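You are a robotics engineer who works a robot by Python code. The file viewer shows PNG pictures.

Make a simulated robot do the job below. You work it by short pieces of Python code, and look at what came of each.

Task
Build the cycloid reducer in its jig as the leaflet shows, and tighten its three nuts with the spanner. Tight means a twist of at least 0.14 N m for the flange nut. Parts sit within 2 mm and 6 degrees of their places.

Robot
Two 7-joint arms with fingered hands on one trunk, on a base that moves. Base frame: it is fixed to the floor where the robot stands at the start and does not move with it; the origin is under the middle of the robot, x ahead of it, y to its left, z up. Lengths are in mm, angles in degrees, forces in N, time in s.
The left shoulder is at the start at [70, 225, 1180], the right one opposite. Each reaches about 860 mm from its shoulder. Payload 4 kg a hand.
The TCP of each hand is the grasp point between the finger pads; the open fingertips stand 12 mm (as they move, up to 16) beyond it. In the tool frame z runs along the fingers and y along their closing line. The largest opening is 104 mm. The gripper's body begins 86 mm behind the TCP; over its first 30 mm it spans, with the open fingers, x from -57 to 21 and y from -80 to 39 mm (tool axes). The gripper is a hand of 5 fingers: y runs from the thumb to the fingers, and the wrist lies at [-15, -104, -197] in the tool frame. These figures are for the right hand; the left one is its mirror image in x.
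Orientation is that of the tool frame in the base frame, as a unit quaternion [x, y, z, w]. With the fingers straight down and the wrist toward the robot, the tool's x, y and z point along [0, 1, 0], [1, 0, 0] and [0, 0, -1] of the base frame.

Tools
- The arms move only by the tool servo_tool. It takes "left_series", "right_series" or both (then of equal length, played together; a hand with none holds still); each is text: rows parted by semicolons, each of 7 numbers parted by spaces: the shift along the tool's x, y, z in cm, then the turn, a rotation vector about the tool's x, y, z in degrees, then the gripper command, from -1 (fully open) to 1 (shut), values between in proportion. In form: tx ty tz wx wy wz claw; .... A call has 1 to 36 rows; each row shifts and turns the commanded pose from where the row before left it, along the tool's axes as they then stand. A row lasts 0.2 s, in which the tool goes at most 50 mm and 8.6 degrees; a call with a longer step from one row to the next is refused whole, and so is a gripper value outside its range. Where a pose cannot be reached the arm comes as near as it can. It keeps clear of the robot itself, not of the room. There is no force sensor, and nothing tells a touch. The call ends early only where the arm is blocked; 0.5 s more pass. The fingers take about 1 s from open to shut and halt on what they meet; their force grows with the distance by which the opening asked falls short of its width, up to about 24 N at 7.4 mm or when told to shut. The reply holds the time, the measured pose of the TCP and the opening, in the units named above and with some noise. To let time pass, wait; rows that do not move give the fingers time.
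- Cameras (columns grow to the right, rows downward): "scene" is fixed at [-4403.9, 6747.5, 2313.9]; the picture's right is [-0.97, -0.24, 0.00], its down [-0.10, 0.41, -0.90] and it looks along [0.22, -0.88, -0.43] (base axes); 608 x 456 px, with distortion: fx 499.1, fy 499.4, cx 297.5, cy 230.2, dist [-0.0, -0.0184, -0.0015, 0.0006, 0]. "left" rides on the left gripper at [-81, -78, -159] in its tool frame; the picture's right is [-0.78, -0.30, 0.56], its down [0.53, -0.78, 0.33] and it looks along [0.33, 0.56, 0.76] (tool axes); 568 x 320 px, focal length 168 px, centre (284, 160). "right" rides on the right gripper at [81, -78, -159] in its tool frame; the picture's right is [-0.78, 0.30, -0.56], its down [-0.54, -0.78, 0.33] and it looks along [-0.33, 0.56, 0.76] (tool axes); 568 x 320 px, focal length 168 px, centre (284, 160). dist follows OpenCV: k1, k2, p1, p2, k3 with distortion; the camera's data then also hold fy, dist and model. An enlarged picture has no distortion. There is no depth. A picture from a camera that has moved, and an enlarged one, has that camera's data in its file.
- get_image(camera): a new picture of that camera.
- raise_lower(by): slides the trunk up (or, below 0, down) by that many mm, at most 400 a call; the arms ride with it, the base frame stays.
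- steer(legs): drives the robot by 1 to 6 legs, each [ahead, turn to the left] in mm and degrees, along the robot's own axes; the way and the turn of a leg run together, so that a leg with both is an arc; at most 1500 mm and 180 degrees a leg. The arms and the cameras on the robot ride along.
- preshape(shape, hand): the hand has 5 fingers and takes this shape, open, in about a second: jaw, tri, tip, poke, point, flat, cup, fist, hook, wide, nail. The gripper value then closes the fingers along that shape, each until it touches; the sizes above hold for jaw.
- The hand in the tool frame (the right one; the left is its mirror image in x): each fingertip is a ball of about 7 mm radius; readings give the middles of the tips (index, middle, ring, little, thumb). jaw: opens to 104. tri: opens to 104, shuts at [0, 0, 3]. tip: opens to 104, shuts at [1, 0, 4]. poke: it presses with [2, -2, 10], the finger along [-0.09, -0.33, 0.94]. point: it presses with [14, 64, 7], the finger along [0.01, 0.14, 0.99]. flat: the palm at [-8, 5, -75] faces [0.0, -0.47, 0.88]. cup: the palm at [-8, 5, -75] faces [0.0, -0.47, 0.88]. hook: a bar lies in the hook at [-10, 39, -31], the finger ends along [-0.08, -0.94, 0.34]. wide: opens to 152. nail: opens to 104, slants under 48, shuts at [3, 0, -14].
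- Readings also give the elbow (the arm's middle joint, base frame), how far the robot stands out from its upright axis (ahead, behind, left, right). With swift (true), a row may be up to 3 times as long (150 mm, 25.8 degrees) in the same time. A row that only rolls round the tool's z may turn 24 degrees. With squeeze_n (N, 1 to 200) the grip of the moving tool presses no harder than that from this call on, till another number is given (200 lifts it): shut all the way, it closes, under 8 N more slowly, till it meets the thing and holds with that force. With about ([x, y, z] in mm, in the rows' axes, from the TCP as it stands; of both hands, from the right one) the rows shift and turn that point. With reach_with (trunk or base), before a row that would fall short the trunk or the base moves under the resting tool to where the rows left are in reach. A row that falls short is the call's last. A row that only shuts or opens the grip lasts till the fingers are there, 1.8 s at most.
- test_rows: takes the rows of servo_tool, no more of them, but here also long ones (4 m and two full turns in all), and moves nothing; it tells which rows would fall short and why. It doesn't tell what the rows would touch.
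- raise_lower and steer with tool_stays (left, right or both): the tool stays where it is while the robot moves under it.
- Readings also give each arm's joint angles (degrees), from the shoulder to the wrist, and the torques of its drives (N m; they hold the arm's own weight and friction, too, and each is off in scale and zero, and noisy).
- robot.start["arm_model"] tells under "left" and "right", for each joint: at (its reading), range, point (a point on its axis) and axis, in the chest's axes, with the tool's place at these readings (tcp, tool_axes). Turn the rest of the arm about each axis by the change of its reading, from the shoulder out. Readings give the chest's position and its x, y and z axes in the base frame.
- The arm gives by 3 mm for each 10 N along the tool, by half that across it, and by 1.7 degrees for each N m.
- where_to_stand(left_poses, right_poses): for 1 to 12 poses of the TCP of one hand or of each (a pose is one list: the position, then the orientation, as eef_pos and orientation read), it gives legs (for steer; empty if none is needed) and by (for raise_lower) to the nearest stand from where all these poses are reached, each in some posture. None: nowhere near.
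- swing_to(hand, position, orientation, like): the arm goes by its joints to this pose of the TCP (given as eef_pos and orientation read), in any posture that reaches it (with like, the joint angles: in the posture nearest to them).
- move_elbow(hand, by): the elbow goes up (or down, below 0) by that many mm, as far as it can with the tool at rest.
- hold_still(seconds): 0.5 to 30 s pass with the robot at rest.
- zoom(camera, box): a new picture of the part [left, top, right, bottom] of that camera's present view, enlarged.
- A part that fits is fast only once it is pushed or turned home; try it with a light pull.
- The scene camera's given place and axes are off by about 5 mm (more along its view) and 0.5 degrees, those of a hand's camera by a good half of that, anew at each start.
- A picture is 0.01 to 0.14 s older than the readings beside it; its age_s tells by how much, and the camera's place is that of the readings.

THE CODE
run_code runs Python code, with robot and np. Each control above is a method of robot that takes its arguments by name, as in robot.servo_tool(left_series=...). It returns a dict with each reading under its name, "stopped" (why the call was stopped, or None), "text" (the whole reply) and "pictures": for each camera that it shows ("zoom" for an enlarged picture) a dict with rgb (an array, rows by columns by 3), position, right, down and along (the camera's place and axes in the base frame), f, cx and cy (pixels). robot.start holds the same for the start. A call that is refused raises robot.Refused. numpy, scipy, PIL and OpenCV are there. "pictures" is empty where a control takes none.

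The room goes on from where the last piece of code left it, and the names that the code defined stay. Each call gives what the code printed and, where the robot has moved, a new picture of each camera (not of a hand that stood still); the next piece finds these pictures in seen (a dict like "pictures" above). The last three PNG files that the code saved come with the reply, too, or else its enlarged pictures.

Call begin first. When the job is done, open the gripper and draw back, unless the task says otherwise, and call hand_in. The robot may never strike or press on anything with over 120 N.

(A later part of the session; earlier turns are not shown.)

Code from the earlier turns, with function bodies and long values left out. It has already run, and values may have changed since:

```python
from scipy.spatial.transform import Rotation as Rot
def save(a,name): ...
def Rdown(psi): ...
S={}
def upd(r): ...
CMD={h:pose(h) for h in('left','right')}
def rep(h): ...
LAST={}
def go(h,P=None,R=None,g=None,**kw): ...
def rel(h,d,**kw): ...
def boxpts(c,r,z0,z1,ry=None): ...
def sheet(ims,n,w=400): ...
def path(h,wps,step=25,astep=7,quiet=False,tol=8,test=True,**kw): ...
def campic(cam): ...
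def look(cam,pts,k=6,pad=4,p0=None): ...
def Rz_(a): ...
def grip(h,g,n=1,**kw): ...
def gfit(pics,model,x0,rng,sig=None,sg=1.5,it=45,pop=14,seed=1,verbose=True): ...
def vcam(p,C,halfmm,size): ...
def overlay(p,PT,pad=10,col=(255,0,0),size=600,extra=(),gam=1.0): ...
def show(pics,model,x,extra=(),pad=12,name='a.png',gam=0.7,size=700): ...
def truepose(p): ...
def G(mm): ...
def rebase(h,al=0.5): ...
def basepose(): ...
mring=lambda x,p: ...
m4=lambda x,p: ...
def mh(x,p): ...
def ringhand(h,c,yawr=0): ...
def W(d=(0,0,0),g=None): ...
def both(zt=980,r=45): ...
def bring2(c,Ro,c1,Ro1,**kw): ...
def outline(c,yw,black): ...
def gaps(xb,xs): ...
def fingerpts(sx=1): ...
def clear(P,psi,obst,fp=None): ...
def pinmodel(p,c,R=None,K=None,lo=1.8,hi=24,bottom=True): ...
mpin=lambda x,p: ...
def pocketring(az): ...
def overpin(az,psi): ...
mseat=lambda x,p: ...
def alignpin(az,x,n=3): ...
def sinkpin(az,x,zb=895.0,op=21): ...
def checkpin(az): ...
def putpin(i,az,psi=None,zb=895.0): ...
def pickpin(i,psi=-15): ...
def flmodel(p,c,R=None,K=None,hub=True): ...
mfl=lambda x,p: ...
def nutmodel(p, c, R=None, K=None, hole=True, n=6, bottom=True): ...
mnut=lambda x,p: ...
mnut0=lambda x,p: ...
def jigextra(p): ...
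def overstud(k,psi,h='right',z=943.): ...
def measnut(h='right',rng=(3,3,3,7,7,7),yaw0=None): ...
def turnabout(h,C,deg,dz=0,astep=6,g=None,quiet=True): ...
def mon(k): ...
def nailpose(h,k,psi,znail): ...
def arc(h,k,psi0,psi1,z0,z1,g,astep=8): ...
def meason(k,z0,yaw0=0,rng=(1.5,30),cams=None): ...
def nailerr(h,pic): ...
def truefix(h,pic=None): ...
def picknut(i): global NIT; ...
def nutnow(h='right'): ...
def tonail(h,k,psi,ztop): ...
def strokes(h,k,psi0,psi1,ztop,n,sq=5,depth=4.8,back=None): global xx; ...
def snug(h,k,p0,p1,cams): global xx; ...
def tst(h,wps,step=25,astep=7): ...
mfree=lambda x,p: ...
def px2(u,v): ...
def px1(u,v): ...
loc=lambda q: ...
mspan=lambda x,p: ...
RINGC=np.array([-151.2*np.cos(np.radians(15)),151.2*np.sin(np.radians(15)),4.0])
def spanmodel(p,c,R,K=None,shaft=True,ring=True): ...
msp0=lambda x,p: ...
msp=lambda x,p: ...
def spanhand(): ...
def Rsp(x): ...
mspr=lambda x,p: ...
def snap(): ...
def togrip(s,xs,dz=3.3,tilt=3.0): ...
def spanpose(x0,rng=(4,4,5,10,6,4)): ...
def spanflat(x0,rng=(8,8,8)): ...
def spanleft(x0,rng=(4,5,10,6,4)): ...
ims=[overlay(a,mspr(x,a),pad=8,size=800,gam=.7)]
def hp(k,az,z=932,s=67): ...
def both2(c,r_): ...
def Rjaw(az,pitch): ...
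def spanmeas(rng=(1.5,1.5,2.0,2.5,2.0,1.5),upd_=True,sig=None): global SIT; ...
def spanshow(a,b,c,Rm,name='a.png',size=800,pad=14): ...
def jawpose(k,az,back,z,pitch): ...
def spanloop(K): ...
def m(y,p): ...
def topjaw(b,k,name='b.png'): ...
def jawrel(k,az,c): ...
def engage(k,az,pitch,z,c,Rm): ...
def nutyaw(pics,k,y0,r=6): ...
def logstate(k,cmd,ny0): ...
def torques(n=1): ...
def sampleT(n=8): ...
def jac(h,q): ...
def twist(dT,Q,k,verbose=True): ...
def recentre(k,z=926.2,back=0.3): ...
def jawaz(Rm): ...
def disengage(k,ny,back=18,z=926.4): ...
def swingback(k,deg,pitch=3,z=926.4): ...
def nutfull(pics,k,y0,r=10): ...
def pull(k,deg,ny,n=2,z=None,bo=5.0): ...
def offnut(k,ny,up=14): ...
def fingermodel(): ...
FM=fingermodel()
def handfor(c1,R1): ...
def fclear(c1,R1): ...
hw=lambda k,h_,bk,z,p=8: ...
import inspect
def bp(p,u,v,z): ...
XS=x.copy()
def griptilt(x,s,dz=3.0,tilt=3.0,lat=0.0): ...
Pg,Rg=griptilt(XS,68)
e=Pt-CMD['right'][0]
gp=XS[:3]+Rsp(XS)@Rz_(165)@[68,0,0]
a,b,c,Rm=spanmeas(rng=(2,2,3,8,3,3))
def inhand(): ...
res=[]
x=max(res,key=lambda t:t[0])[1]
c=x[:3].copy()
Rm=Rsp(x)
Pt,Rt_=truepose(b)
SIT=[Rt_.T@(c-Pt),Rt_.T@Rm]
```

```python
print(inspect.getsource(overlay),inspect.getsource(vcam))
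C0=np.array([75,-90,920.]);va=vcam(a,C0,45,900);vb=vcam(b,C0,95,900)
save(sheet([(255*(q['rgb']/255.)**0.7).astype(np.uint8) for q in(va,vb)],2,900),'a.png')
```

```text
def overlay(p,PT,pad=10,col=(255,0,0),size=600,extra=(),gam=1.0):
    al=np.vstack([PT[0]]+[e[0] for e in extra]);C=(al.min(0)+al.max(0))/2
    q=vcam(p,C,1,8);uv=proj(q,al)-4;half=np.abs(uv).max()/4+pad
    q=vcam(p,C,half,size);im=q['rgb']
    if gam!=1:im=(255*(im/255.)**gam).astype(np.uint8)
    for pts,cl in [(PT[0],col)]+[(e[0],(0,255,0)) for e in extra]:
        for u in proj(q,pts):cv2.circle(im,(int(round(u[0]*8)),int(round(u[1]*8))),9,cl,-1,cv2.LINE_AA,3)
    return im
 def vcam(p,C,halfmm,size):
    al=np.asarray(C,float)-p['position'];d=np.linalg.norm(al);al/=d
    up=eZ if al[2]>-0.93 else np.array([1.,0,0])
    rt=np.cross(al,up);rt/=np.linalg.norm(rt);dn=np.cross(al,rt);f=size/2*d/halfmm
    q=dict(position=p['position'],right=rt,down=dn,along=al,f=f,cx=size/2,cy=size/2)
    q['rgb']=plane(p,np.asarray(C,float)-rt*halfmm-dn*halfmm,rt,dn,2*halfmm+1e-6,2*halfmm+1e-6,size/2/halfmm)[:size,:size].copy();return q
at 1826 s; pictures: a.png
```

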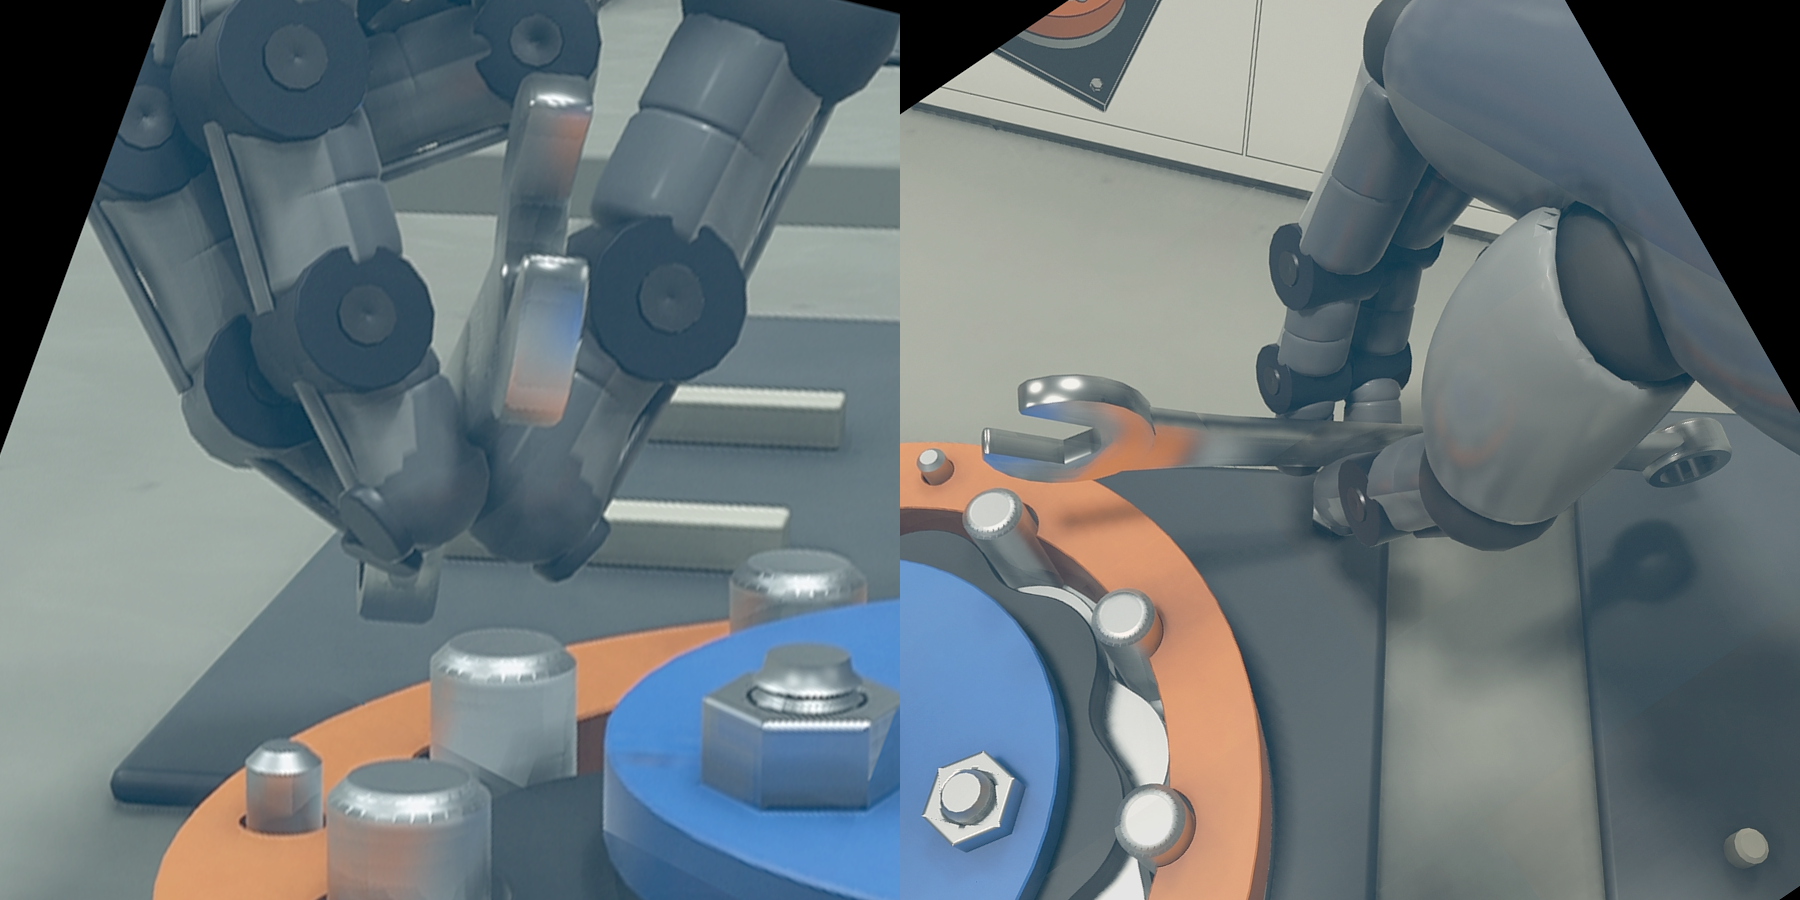

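```python
def ray(p,u,v):
    d=p['along']+p['right']*(u-p['cx'])/p['f']+p['down']*(v-p['cy'])/p['f'];return p['position'],d/np.linalg.norm(d)
def tri2(r1,r2):
    A=np.zeros((3,3));B=np.zeros(3)
    for o,d in(r1,r2):
        M=np.eye(3)-np.outer(d,d);A+=M;B+=M@o
    X=np.linalg.solve(A,B);return X,[np.linalg.norm(np.cross(X-o,d)) for o,d in(r1,r2)]
jw,e1=tri2(ray(va,547,235),ray(vb,1050-900,425));rg,e2=tri2(ray(va,402,530),ray(vb,1687-900,452));print(jw,e1,rg,e2,np.linalg.norm(jw-rg))
d=jw-rg;az0=np.degrees(np.arctan2(d[1],d[0]))+15;pi0=-np.degrees(np.arcsin(d[2]/np.linalg.norm(d)));print(az0,pi0)
res=[]
for ro in(-92,88):
    x=gfit([a,b],mspr,[*jw,ro,pi0,az0],(4,4,4,15,4,4),it=60,pop=14);res.append((LAST['inl'],x))
x=max(res,key=lambda t:t[0])[1];print(x)
c=x[:3].copy();Rm=Rsp(x);Pt,Rt_=truepose(b);SIT=[Rt_.T@(c-Pt),Rt_.T@Rm];inhand()
show([a,b],mspr,x,size=800)
```

```text
[ 56.72 -38.88 951.65] [np.float64(0.5544599959450223), np.float64(0.5544599959448975)] [  97.9  -172.83  889.78] [np.float64(0.07748599421971226), np.float64(0.07748599421969976)] 153.18511869101712
122.08936287033309 -23.819785674495506
global [ 57.19 -39.63 949.66 -95.53 -22.06 118.98] score 0.26
fit [ 57.25 -39.41 949.49 -95.28 -22.4  119.13] inl 101/376 med 0.67
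global [ 56.64 -39.55 951.2   83.77 -23.8  122.47] score 0.38
fit [ 56.55 -39.54 951.51  83.67 -23.87 122.4 ] inl 183/376 med 0.53
[ 56.55 -39.54 951.51  83.67 -23.87 122.4 ]
  in hand: shaft pt [-7.79 -0.91 -6.71] pitch -4.2 yaw 2.8 roll 90.6
at 1826 s; pictures: a.png
```

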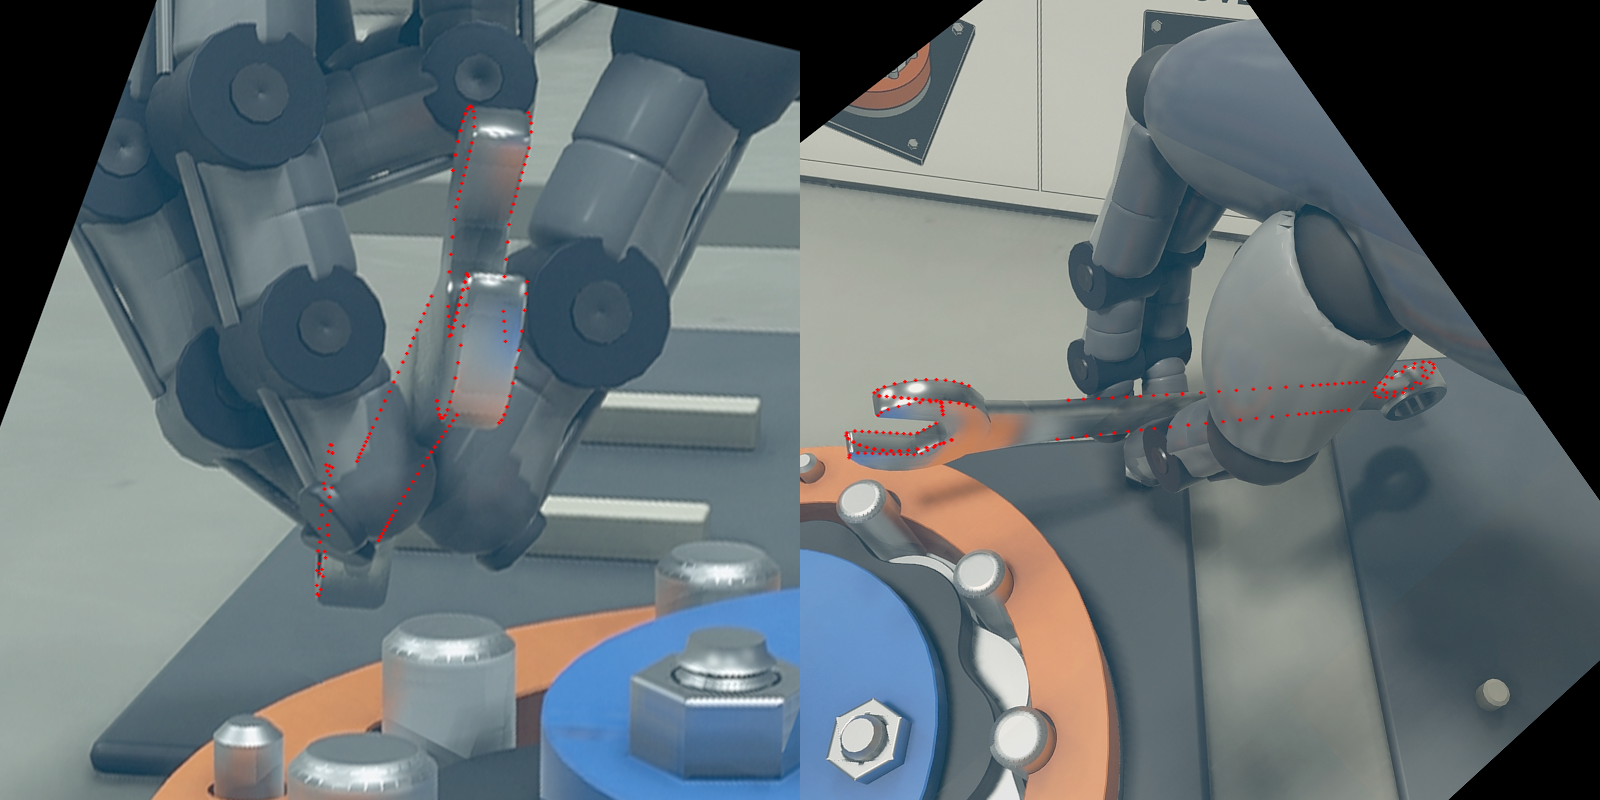

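```python
xt=np.array([84,-220,886,75,0,105.]);Pr,Rr=handfor(xt[:3],Rsp(xt))
X=Pr+FM[0]@Rr.T;low=(X[:,2]-FM[1]).min();print(Pr,Rr,low)
Pr=Pr+[0,0,866.5-low];xt[2]+=866.5-low;print(xt)
P0,R0=CMD['right']
Rh_=Rot.from_matrix(R0)*Rot.from_rotvec(0.4*(Rot.from_matrix(R0).inv()*Rot.from_matrix(Rr)).as_rotvec())
w=[(P0+[3,-12,8],R0,1),(P0+[5,-55,5],Rh_.as_matrix(),1),(Pr+[0,70,32],Rr,1),(Pr+[0,0,20],Rr,1)]
path('right',w,step=9,astep=2.5)
rebase('right');b=look('right',boxpts([80,-222],35,865,925)+boxpts([72,-340],40,865,915))
Pt,Rt_=truepose(b);c=Pt+Rt_@SIT[0];Rm=Rt_@SIT[1]
show([b],lambda y,p:spanmodel(p,c,Rm),None,size=900)
```

```text
[  86.47 -280.69  879.15] [[-0.03  0.96  0.27]
 [ 1.    0.05 -0.07]
 [-0.08  0.27 -0.96]] 861.5059563819855
[  84.   -220.    890.99   75.      0.    105.  ]
right P [  87.  -280.8  905.1] yaw 2.9 err [ 0.5 -0.1  1. ] [0.2 0.2 0.1] open 0.2 q [68, 57, -94, 102, -164, 48, -104]
at 1831 s; pictures: scene, right, a.png
```

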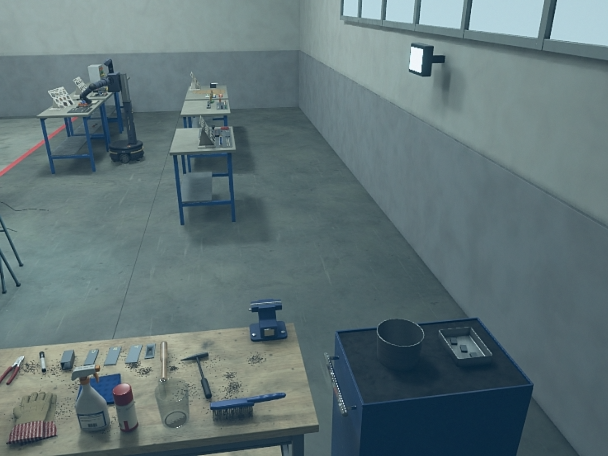

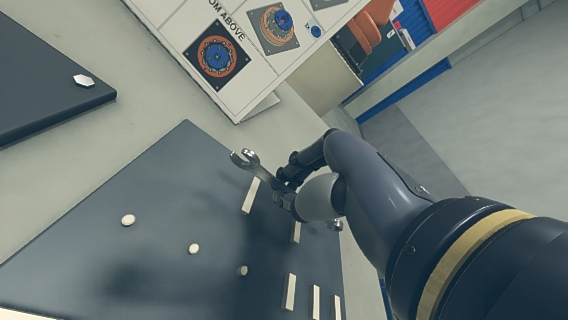

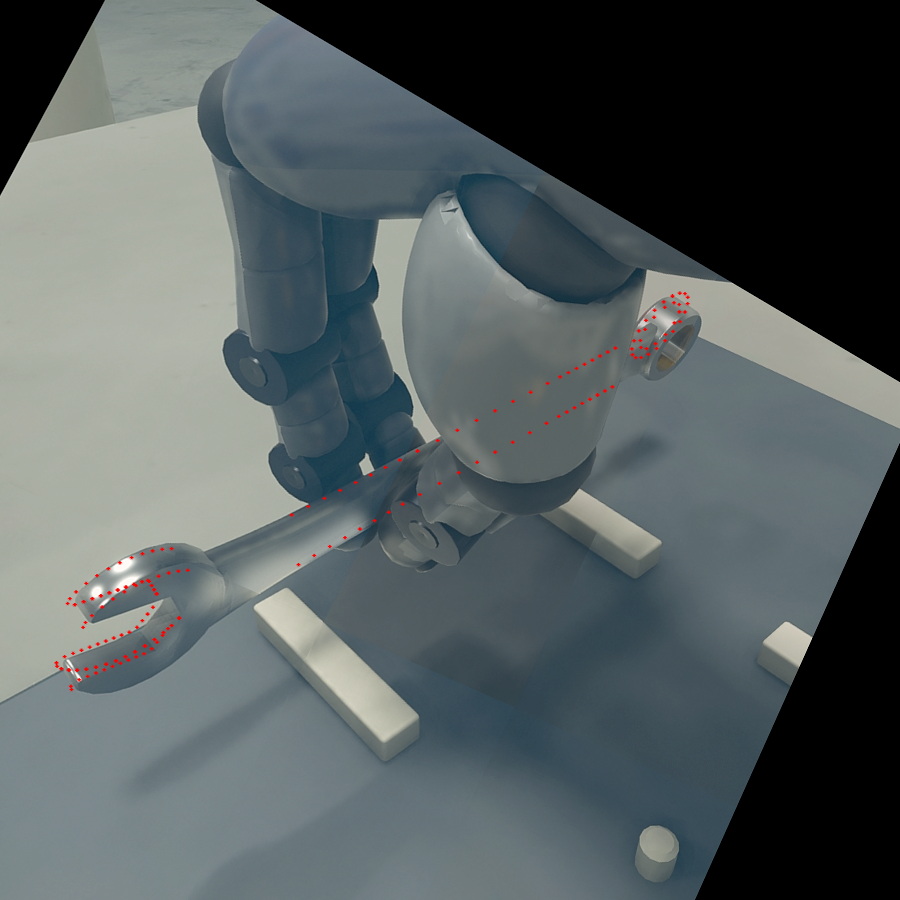

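```python
e=Pt-CMD['right'][0];print(e)
go('right',Pr-e,Rr,step=5)
ims=[]
def snap():
    q=look('right',boxpts([80,-222],35,865,905)+boxpts([80,-350],35,865,905));v=vcam(q,[80,-270,878],75,600);ims.append((255*(v['rgb']/255.)**0.7).astype(np.uint8));return q
for o in(3.5,7,10.5):
    grip('right',G(o),2);print(o,S['right_opening']);snap()
save(sheet(ims,3,600),'a.png')
```

```text
[0.3  0.24 0.24]
Traceback (most recent call last):
  File "code221", line 2, in <module>
    go('right',Pr-e,Rr,step=5)
    ~~^^^^^^^^^^^^^^^^^^^^^^^^
  File "code10", line 38, in go
    return path(h,[(P,R,GR[h] if g is None else g)],**kw)
  File "code14", line 9, in path
    raise RuntimeError('reach: '+t['text'][:400])
RuntimeError: reach: right hand would fall short: row 4 (row 4: joint 5 at its end (1 is at the shoulder); short by 5.0 mm and 0.0 degrees; another posture of the arm reaches the last pose; with reach_with the robot looks for a place from which the rows are in reach)
right fingertips at the last pose, as now bent (base frame): [[840.0, -137.0, 881.0], [848.0, -153.0, 883.0], [828.0, -174.0, 947.0], [830.0, -186.0, 953
at 1831 s; pictures: scene
```

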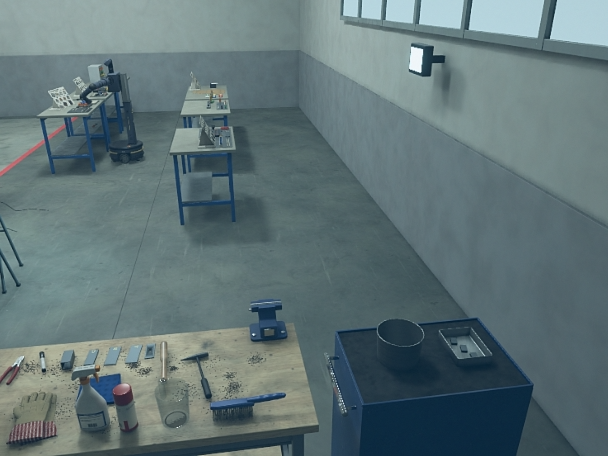

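```python
r=upd(robot.move_elbow(hand='right',by=45));rep('right')
print(tst('right',[(Pr-e,Rr)],step=5))
go('right',Pr-e,Rr,step=5)
ims=[]
def snap():
    q=look('right',boxpts([80,-222],35,865,905)+boxpts([80,-350],35,865,905));v=vcam(q,[80,-270,878],75,600);ims.append((255*(v['rgb']/255.)**0.7).astype(np.uint8));return q
for o in(3.5,7,10.5):
    grip('right',G(o),2);print(o,S['right_opening']);snap()
save(sheet(ims,3,600),'a.png')
```

```text
right P [  86.9 -280.8  905.1] yaw 2.9 err [ 0.1 -0.4  0.7] [0. 0. 0.] open 0.2 q [68, 57, -94, 103, -164, 48, -104]
(5, 'right hand would fall short: row 4 (row 4: joint 5 at its end (1 is at the shoulder); short by 5.0 mm and 0.0 degrees; another posture of the arm reaches the last pose; with reach_with the robot looks for a place from wh')
Traceback (most recent call last):
  File "code222", line 3, in <module>
    go('right',Pr-e,Rr,step=5)
    ~~^^^^^^^^^^^^^^^^^^^^^^^^
  File "code10", line 38, in go
    return path(h,[(P,R,GR[h] if g is None else g)],**kw)
  File "code14", line 9, in path
    raise RuntimeError('reach: '+t['text'][:400])
RuntimeError: reach: right hand would fall short: row 4 (row 4: joint 5 at its end (1 is at the shoulder); short by 5.0 mm and 0.0 degrees; another posture of the arm reaches the last pose; with reach_with the robot looks for a place from which the rows are in reach)
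right fingertips at the last pose, as now bent (base frame): [[840.0, -137.0, 881.0], [848.0, -153.0, 883.0], [828.0, -174.0, 947.0], [830.0, -186.0, 953
at 1832 s; pictures: scene
```

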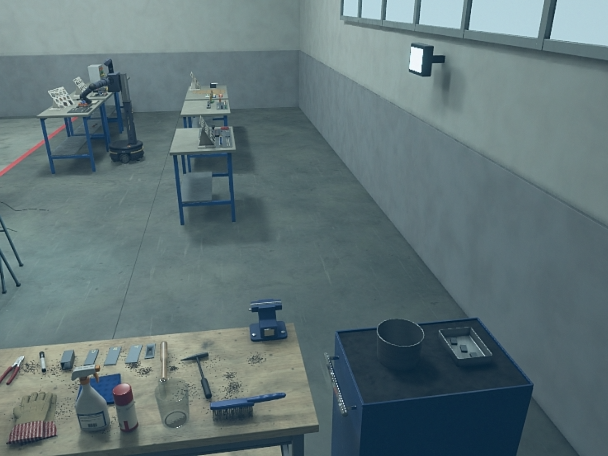

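```python
print(r['text'][:300])
for ro,az,pi in[(78,105,0),(80,105,0),(75,109,0),(75,101,0),(75,105,3),(75,105,-3),(78,108,0)]:
    xt2=np.array([84,-220,886,ro,pi,az]);P_,R_=handfor(xt2[:3],Rsp(xt2));P_[:2]=Pr[:2]
    X=P_+FM[0]@R_.T;P_[2]+=866.0-(X[:,2]-FM[1]).min()
    print(ro,az,pi,P_.round(1),tst('right',[(P_-e,R_)],step=5)[1][:110])
```

```text
time_s: 1831.6
left_eef_pos: [485.3, 152.2, 965.7]
left_orientation: [0.195, -0.661, 0.724, 0.018]
left_opening: 0.0
left_shape: fist
left_fingertips: [[-5.3, -6.3, -57.3], [10.4, -7.2, -57.1], [25.6, -8.6, -63.3], [37.1, -10.1, -67.5], [-19.9, 17.4, -19.2]]
left_joint angles: [79.9, 62.8, -111.9, 1
78 105 0 [  86.5 -280.7  882.9] every row is in reach
80 105 0 [  86.5 -280.7  882.3] every row is in reach
75 109 0 [  86.5 -280.7  883.6] every row is in reach
75 101 0 [  86.5 -280.7  883.6] right hand would fall short: row 4 (row 4: joint 5 at its end (1 is at the shoulder); short by 5.0 mm and 1.0 
75 105 3 [  86.5 -280.7  883.6] right hand would fall short: row 4 (row 4: joint 5 at its end (1 is at the shoulder); short by 5.0 mm and 1.0 
75 105 -3 [  86.5 -280.7  883.7] every row is in reach
78 108 0 [  86.5 -280.7  882.9] every row is in reach
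at 1832 s; pictures: scene
```

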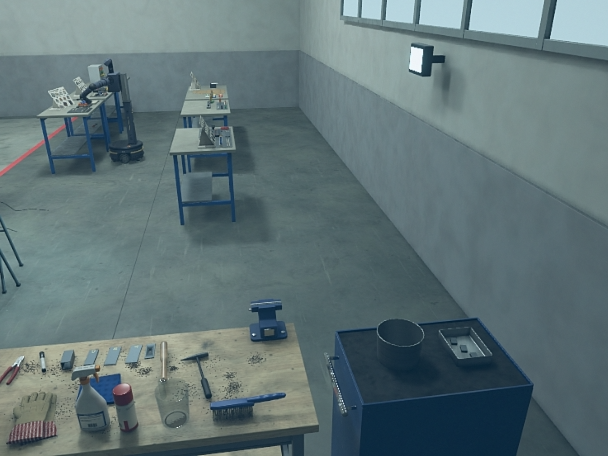

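```python
xt2=np.array([84,-220,886,77,-1.0,107]);P_,R_=handfor(xt2[:3],Rsp(xt2));P_[:2]=Pr[:2]
X=P_+FM[0]@R_.T;P_[2]+=866.0-(X[:,2]-FM[1]).min()
go('right',P_-e,R_,step=5)
ims=[]
def snap():
    q=look('right',boxpts([80,-222],35,865,905)+boxpts([80,-350],35,865,905));v=vcam(q,[80,-270,878],75,600);ims.append((255*(v['rgb']/255.)**0.7).astype(np.uint8));return q
for o in(3.5,7,10.5):
    grip('right',G(o),2);print(o,S['right_opening']);snap()
save(sheet(ims,3,600),'a.png')
```

```text
right P [  87.4 -281.2  882.7] yaw 4.5 err [ 1.2 -0.2 -0.2] [-0.  -0.1 -0.1] open 0.2 q [67, 56, -95, 100, -162, 44, -106]
3.5 2.9
7 4.8
10.5 10.9
at 1837 s; pictures: scene, right, a.png
```

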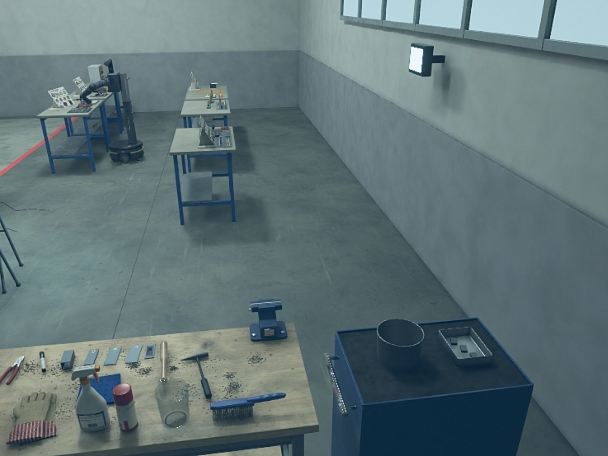

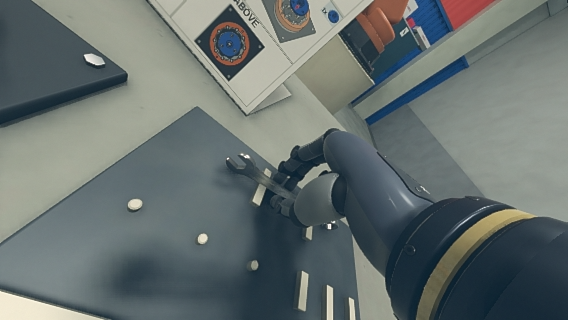

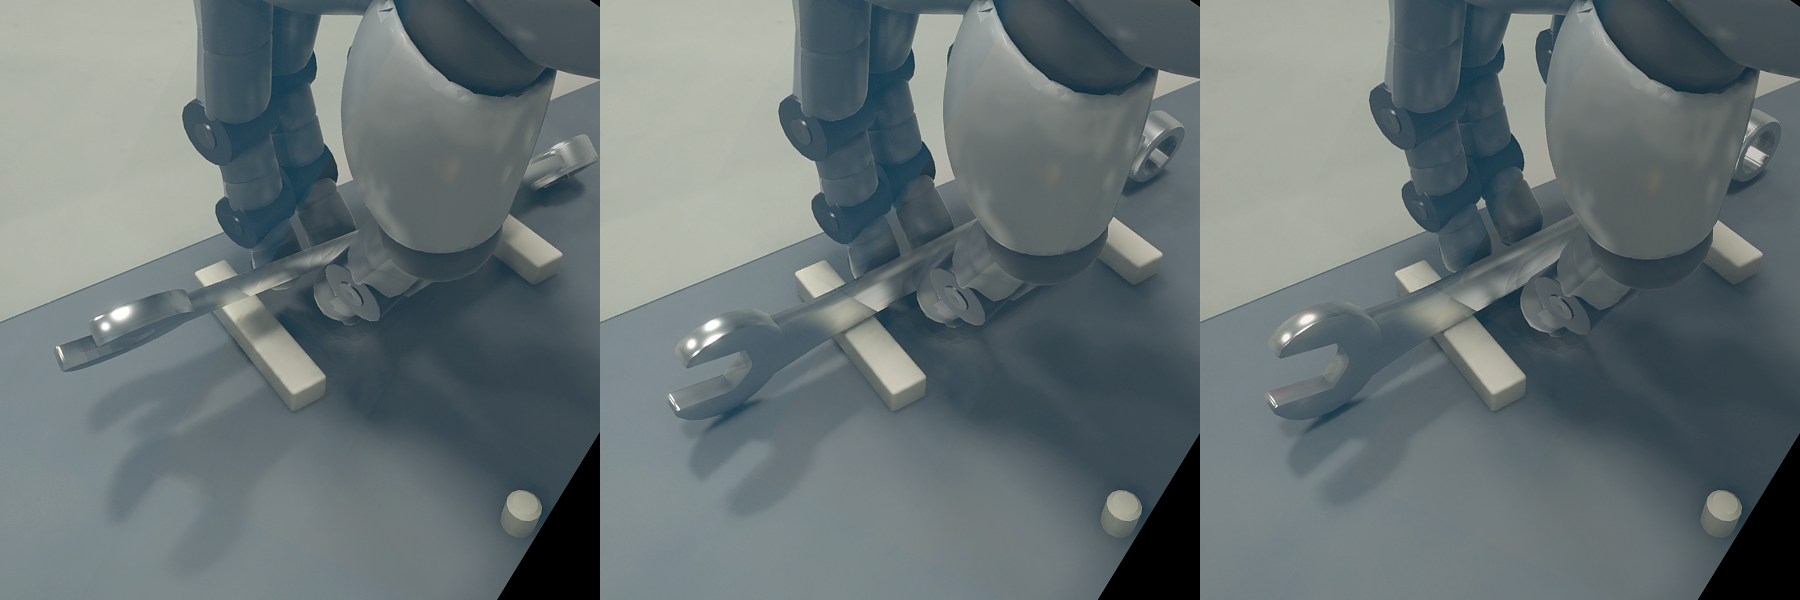

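```python
q=look('right',boxpts([80,-222],35,865,905)+boxpts([80,-350],35,865,905))
x=gfit([q],mspr,[86,-222,879,100,0,105],(6,7,2.5,30,1.5,5),it=70,pop=16);print(x,LAST['inl'])
Pt,Rt_=truepose(q);print(Pt,S['right_fingertips'])
print([(Pt+Rt_@np.array(t)).round(1) for t in S['right_fingertips']])
show([q],mspr,x,size=900)
```

```text
global [  80.04 -221.57  879.39   91.53   -0.62  107.59] score 0.37
fit [  75.83 -220.97  884.15   89.46   -2.19  108.85] inl 97/188 med 0.43
[  75.83 -220.97  884.15   89.46   -2.19  108.85] 0.5159574468085106
[  86.44 -280.28  883.26] [[9.2, 11.9, 5.2], [-8.0, 12.3, 3.8], [-25.8, -7.3, -57.3], [-36.5, -8.8, -62.9], [0.4, -14.3, 2.8]]
[array([  98.6, -270.5,  880.4]), array([  99.8, -287.5,  883. ]), array([  67.4, -303.7,  938.9]), array([  65.3, -314.2,  944.7]), array([  73.2, -281.1,  877.2])]
at 1837 s; pictures: a.png
```

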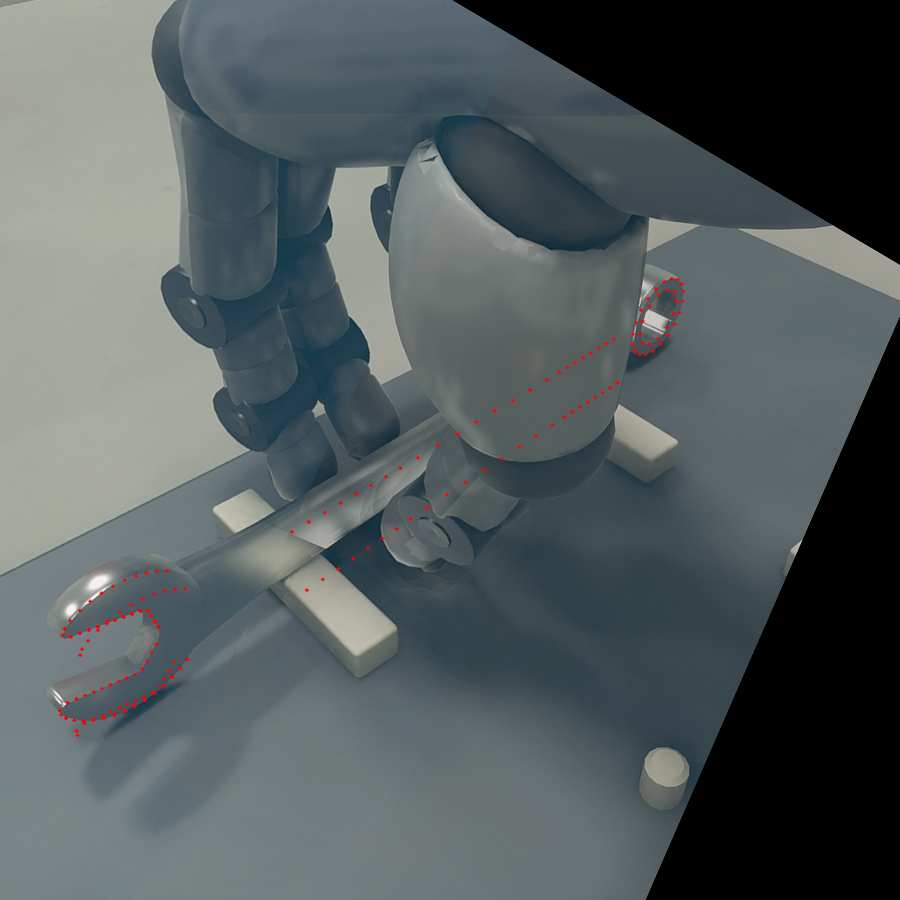

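```python
ims=[]
rel('right',[0,0,3],step=3,quiet=True);grip('right',G(24),2);snap()
rel('right',[-12,0,0],step=2,quiet=True);snap()
rel('right',[-4,0,0],step=1,quiet=True);q=snap()
save(sheet(ims,3,600),'a.png');rep('right')
```

```text
right P [  71.  -281.1  886.4] yaw 4.5 err [ 0.8 -0.2  0.5] [-0.  -0.1 -0.1] open 22.3 q [66, 58, -94, 103, -164, 45, -104]
at 1841 s; pictures: scene, right, a.png
```

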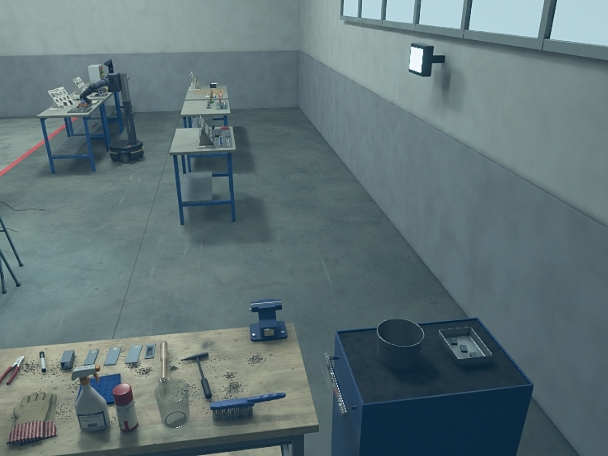

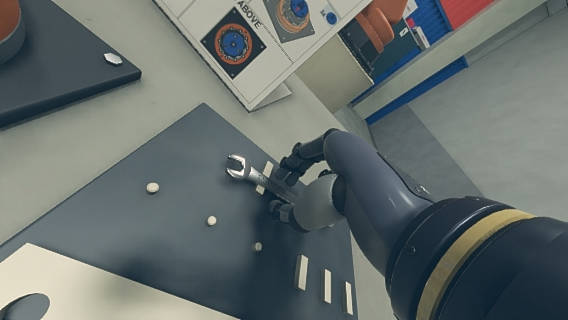

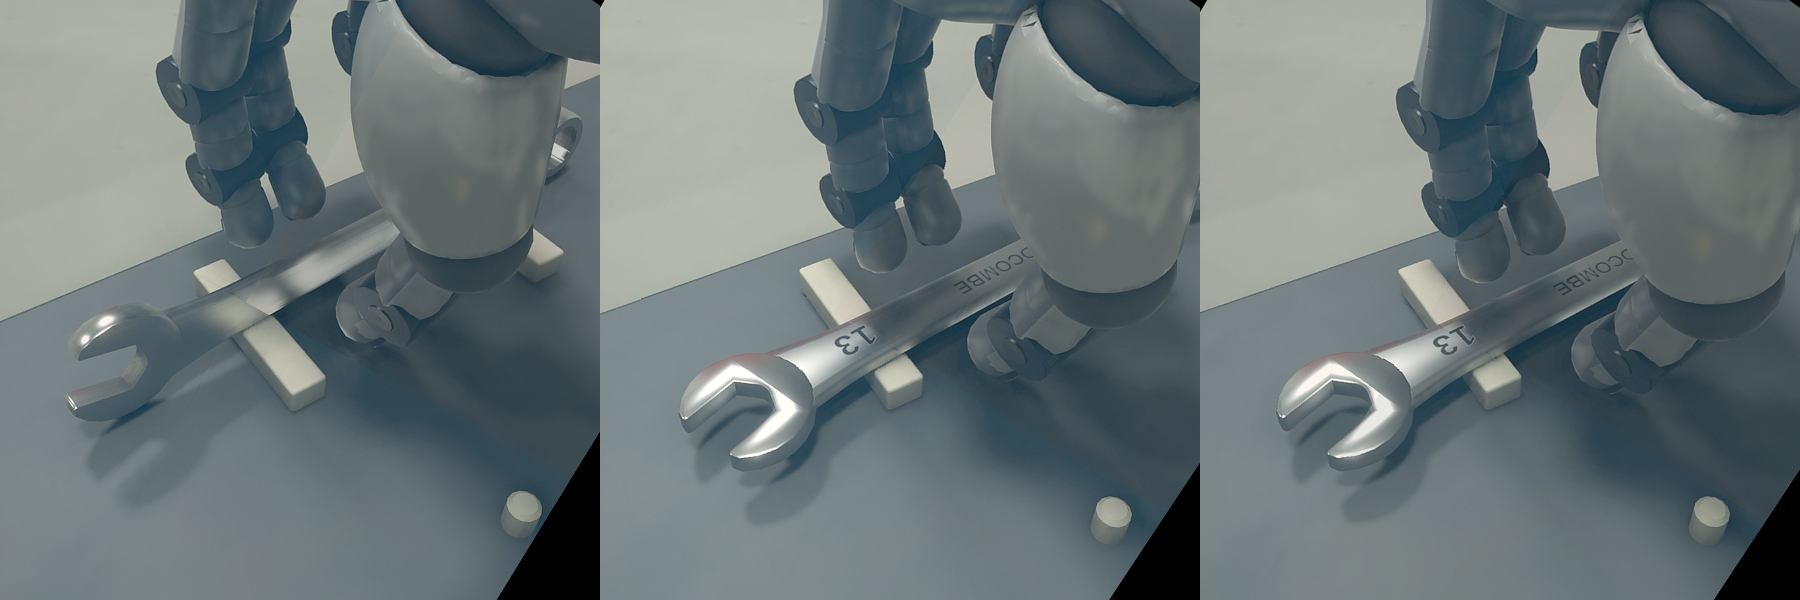

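```python
rel('right',[4,0,15],step=5,quiet=True);grip('right',G(28),1)
go('right',[75,-288,896],Rdown(0)@Rot.from_euler('x',-3,degrees=True).as_matrix(),step=6,astep=4)
b,xs=spanflat([73,-222,105]);print(xs,LAST['inl'])
xs=togrip(67.5,xs);b,xs=spanflat(xs,(3,3,2));Pt,Rt_=truepose(b)
gp=np.array([xs[0],xs[1],874.3])+Rz_(xs[2]+165)@[67.5,0,0];print('grip pt in tool',Rt_.T@(gp-Pt));rep('right')
show([b],msp0,xs,size=900)
```

```text
right P [  76.2 -288.2  895.7] yaw -0.2 err [ 1.2 -0.2 -0.3] [ 0.2  0.1 -0.2] open 25.9 q [73, 56, -96, 98, -140, 47, -116]
global [  68.52 -221.81  111.19] score 0.67
fit [  68.52 -221.74  111.  ] inl 100/156 med 0.50
[  68.52 -221.74  111.  ] 0.6410256410256411
global [  68.52 -221.81  111.2 ] score 0.67
fit [  68.52 -221.75  110.99] inl 102/156 med 0.48
[  75.57 -288.88  874.3 ] [  0.5   -1.48 -19.  ]
global [  69.09 -222.63  111.34] score 0.60
fit [  69.06 -222.57  111.24] inl 89/156 med 0.43
[  76.4  -289.67  874.3 ] [-0.12  0.06 -0.87]
global [  67.71 -221.91  111.26] score 0.60
fit [  67.58 -221.68  111.24] inl 89/156 med 0.38
grip pt in tool [ 0.32 -0.48  2.32]
right P [  74.9 -290.2  877.9] yaw 6.4 err [-0.5 -1.   1. ] [-0.1 -0.3  0. ] open 27.4 q [72, 56, -97, 95, -138, 40, -123]
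at 1847 s; pictures: scene, right, a.png
```

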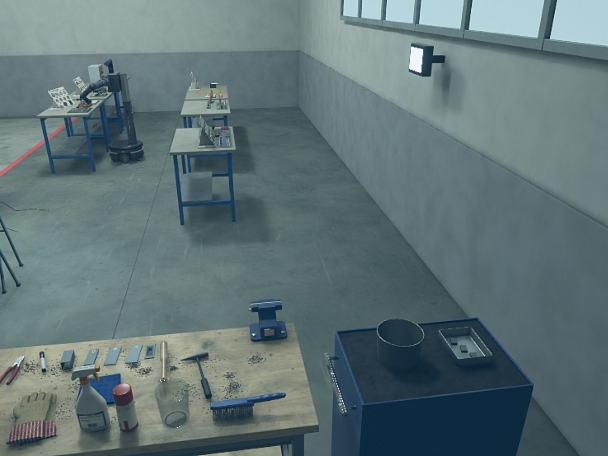

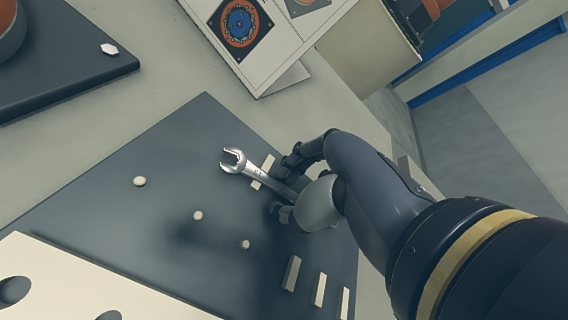

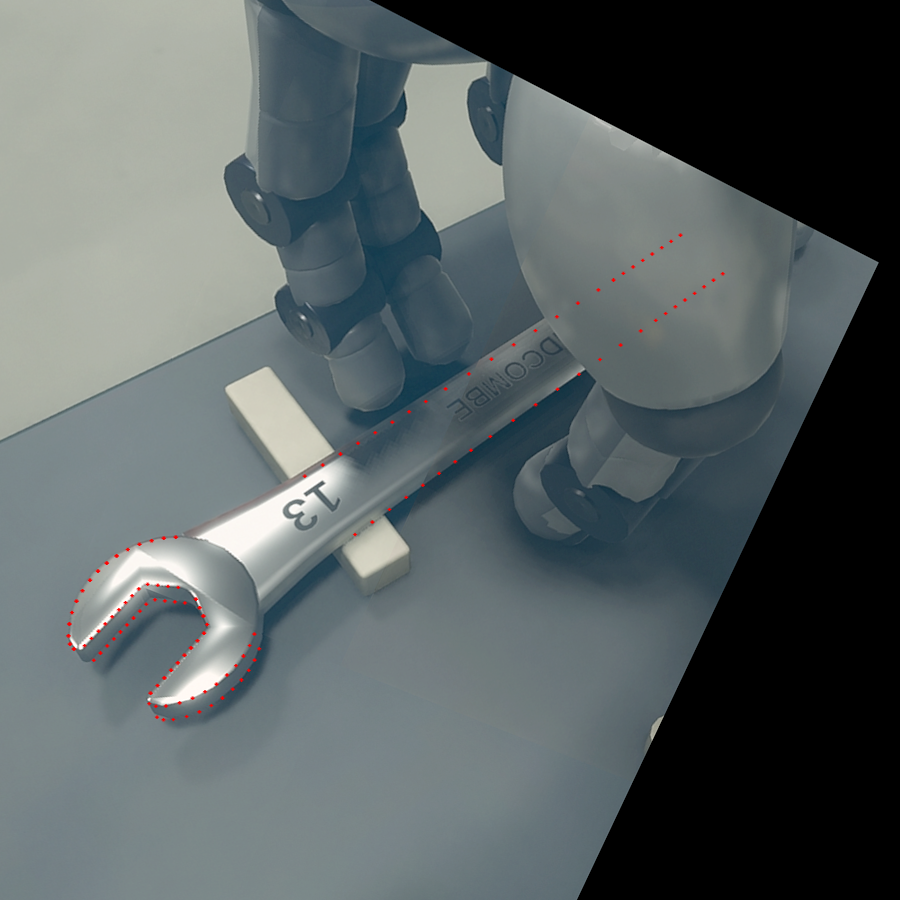

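```python
def avgpose(n=6):
    o=[truepose(campic('right')) for i in range(n)];P=np.array([t[0] for t in o]);print('scatter',P.std(0).round(2));return P.mean(0),Rot.from_matrix([t[1] for t in o]).mean().as_matrix()
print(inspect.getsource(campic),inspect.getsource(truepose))
Pt,Rt_=avgpose();print(Pt,CMD['right'][0])
grip('right',G(23),1);print(S['right_fingertips']);grip('right',G(18),1);print(S['right_fingertips']);grip('right',G(14.5),1);print(S['right_fingertips'],S['right_opening'])
Pt,Rt_=avgpose();print(Pt,[(Pt+Rt_@np.array(t)).round(1) for t in S['right_fingertips']])
b,xs=spanflat(xs,(3,3,2));show([b],msp0,xs,size=900)
```

```text
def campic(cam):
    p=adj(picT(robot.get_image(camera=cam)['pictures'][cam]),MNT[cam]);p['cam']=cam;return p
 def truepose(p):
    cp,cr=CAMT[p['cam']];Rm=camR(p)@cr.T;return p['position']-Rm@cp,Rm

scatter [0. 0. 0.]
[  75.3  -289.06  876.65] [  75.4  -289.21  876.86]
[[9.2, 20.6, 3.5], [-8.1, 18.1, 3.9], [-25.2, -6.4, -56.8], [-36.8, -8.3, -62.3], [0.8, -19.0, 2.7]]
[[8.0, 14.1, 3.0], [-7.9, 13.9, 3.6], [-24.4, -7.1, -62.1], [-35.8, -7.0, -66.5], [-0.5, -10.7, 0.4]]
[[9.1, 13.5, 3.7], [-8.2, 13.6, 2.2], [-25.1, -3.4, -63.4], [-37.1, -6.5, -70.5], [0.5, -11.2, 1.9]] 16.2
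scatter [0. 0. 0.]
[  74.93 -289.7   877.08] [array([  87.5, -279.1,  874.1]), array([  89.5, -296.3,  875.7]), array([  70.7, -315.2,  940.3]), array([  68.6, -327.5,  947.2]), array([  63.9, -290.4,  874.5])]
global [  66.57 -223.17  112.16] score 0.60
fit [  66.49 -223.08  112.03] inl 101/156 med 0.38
at 1851 s; pictures: scene, right, a.png
```

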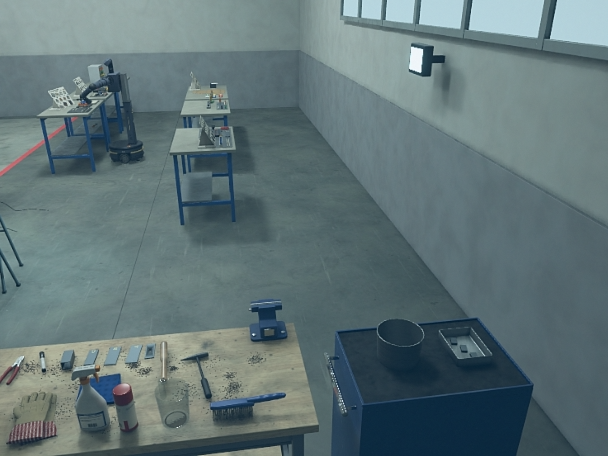

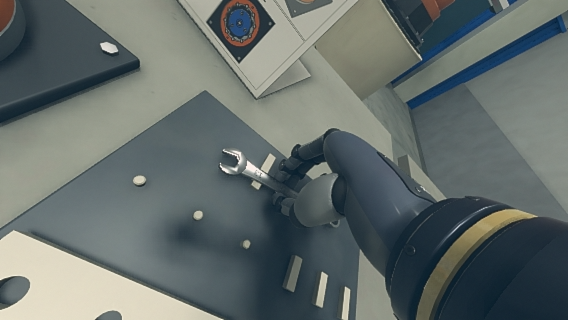

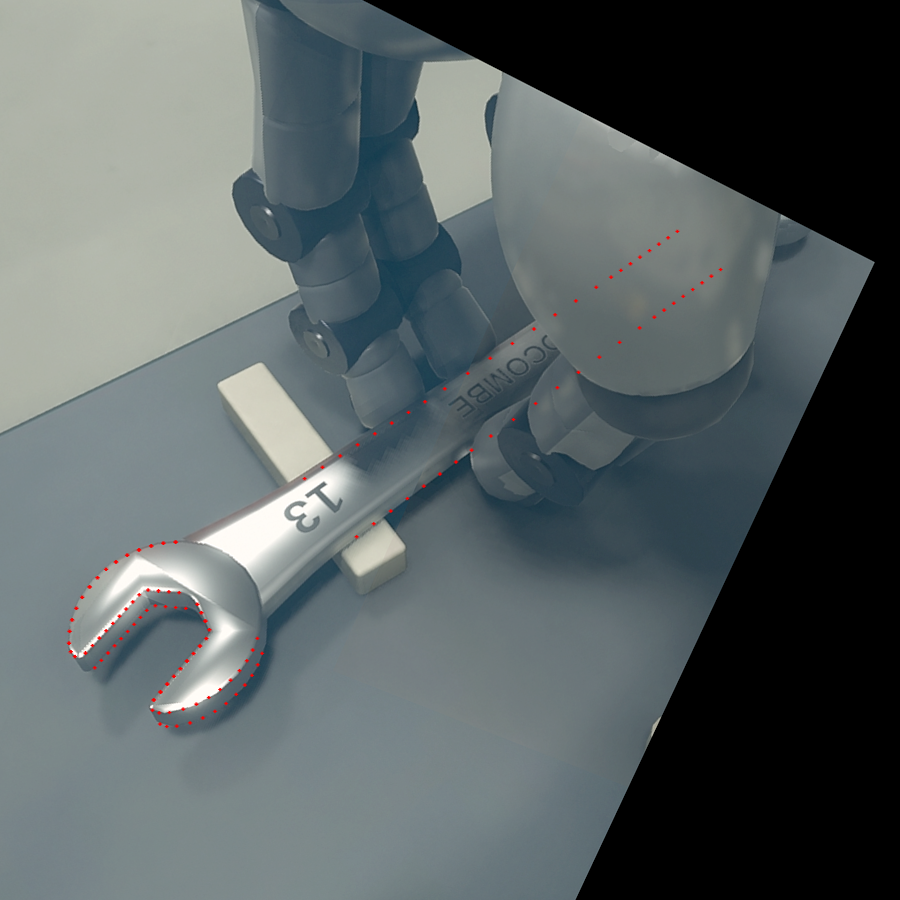

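```python
ims=[]
grip('right',1,2,squeeze_n=9);print(S['right_opening'],S['right_fingertips'])
q=snap();Pt,Rt_=truepose(q)
if S['right_opening']>8:
    rel('right',[0,0,5],step=2.5);print(S['right_opening'],S['right_fingertips']);q2=snap()
save(sheet(ims,2,600),'a.png')
```

```text
15.6 [[7.9, 14.0, 4.4], [-8.2, 13.6, 2.2], [-24.8, -5.6, -65.5], [-37.5, -4.6, -70.6], [1.0, -11.0, 2.2]]
right P [  74.6 -291.1  879.7] yaw 6.3 err [-0.6 -1.6 -2.3] [ 0.  -0.1 -0.1] open 15.6 q [72, 57, -97, 96, -138, 40, -123]
15.6 [[9.0, 13.6, 3.9], [-8.2, 13.6, 2.2], [-24.8, -5.6, -65.5], [-37.5, -4.6, -70.6], [1.0, -11.0, 2.2]]
at 1852 s; pictures: scene, right, a.png
```

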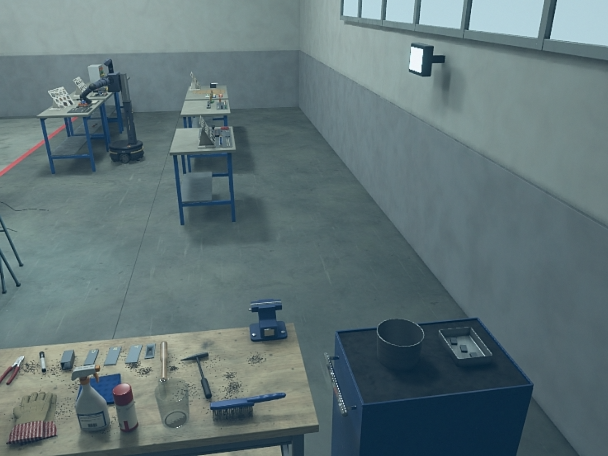

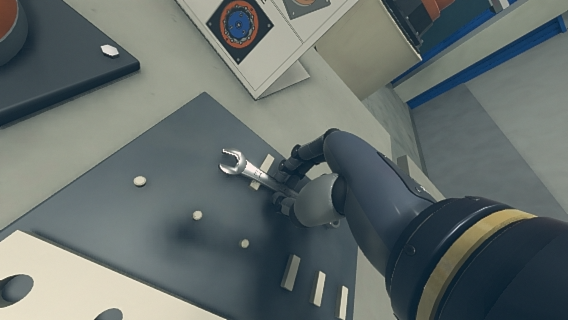

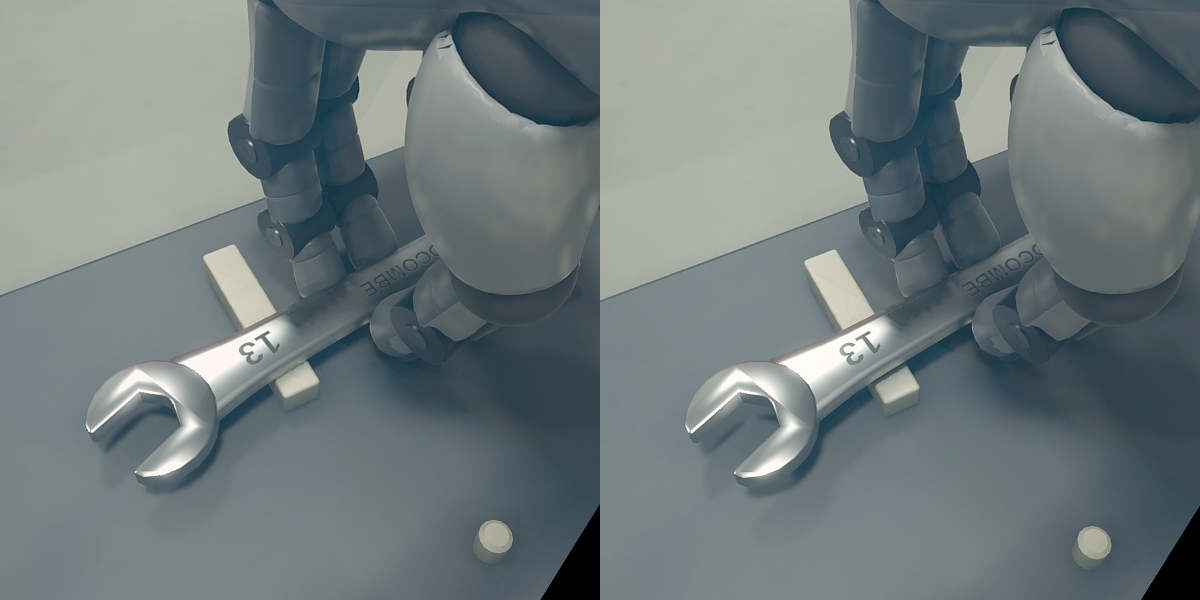

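```python
xs=gfit([q],msp0,xs,(2,2,2),it=25);Pt,Rt_=truepose(q)
SIT=[Rt_.T@(np.array([xs[0],xs[1],874.3])-Pt),Rt_.T@Rz_(xs[2])];inhand()
azA=132.4
c1,R1=jawpose('A',azA,26,926.7+12,8);P1,Rh1=handfor(c1,R1);print(P1,fclear(c1,R1))
for az,bk in[(132.4,24),(132.4,0),(120,0),(105,0),(165,0),(165,22)]:
    print(az,bk,fclear(*jawpose('A',az,bk,926.7,8)))
P0,R0=CMD['right']
path('right',[(P0+[0,0,25],R0,1),(P0+[5,70,62],R0,1),(P1+[5,-30,8],Rh1,1),(P1,Rh1,1)],step=16,astep=4)
a,b,c,Rm=spanmeas(rng=(3,3,4,5,4,3));inhand()
show([a,b],lambda y,p:spanmodel(p,c,Rm),None,size=800)
```

```text
global [  66.37 -223.13  112.24] score 0.60
fit [  66.3  -223.04  112.07] inl 100/156 med 0.37
  in hand: shaft pt [-0.78 -0.38  2.6 ] pitch -0.2 yaw -0.7 roll 3.2
[ 75.72 -62.03 950.33] (27.0, 'ring')
132.4 24 (15.5, 'ring')
132.4 0 (2.3, 'pin306')
120 0 (2.5, 'pin306')
105 0 (3.6, 'flange')
165 0 (12.6, 'dowel')
165 22 (26.0, 'ring')
right P [ 75.9 -61.3 950. ] yaw 27.1 err [ 0.2  0.7 -0.3] [ 0.2 -0.1 -0.2] open 15.6 q [80, 31, -97, 100, -140, 56, -124]
fix 0.63 0.54 jaw [ 45.63  -2.2  937.45] az 132.3 pitch 8.9 roll -0.2 slip [ 0.3  0.  -0.7 -0.   0.9  0.1] inl 0.53 hand-cmd [-0.1  0.9 -0.6]
  in hand: shaft pt [-0.81 -0.    2.36] pitch 0.6 yaw -0.8 roll 3.0
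at 1856 s; pictures: scene, right, a.png
```

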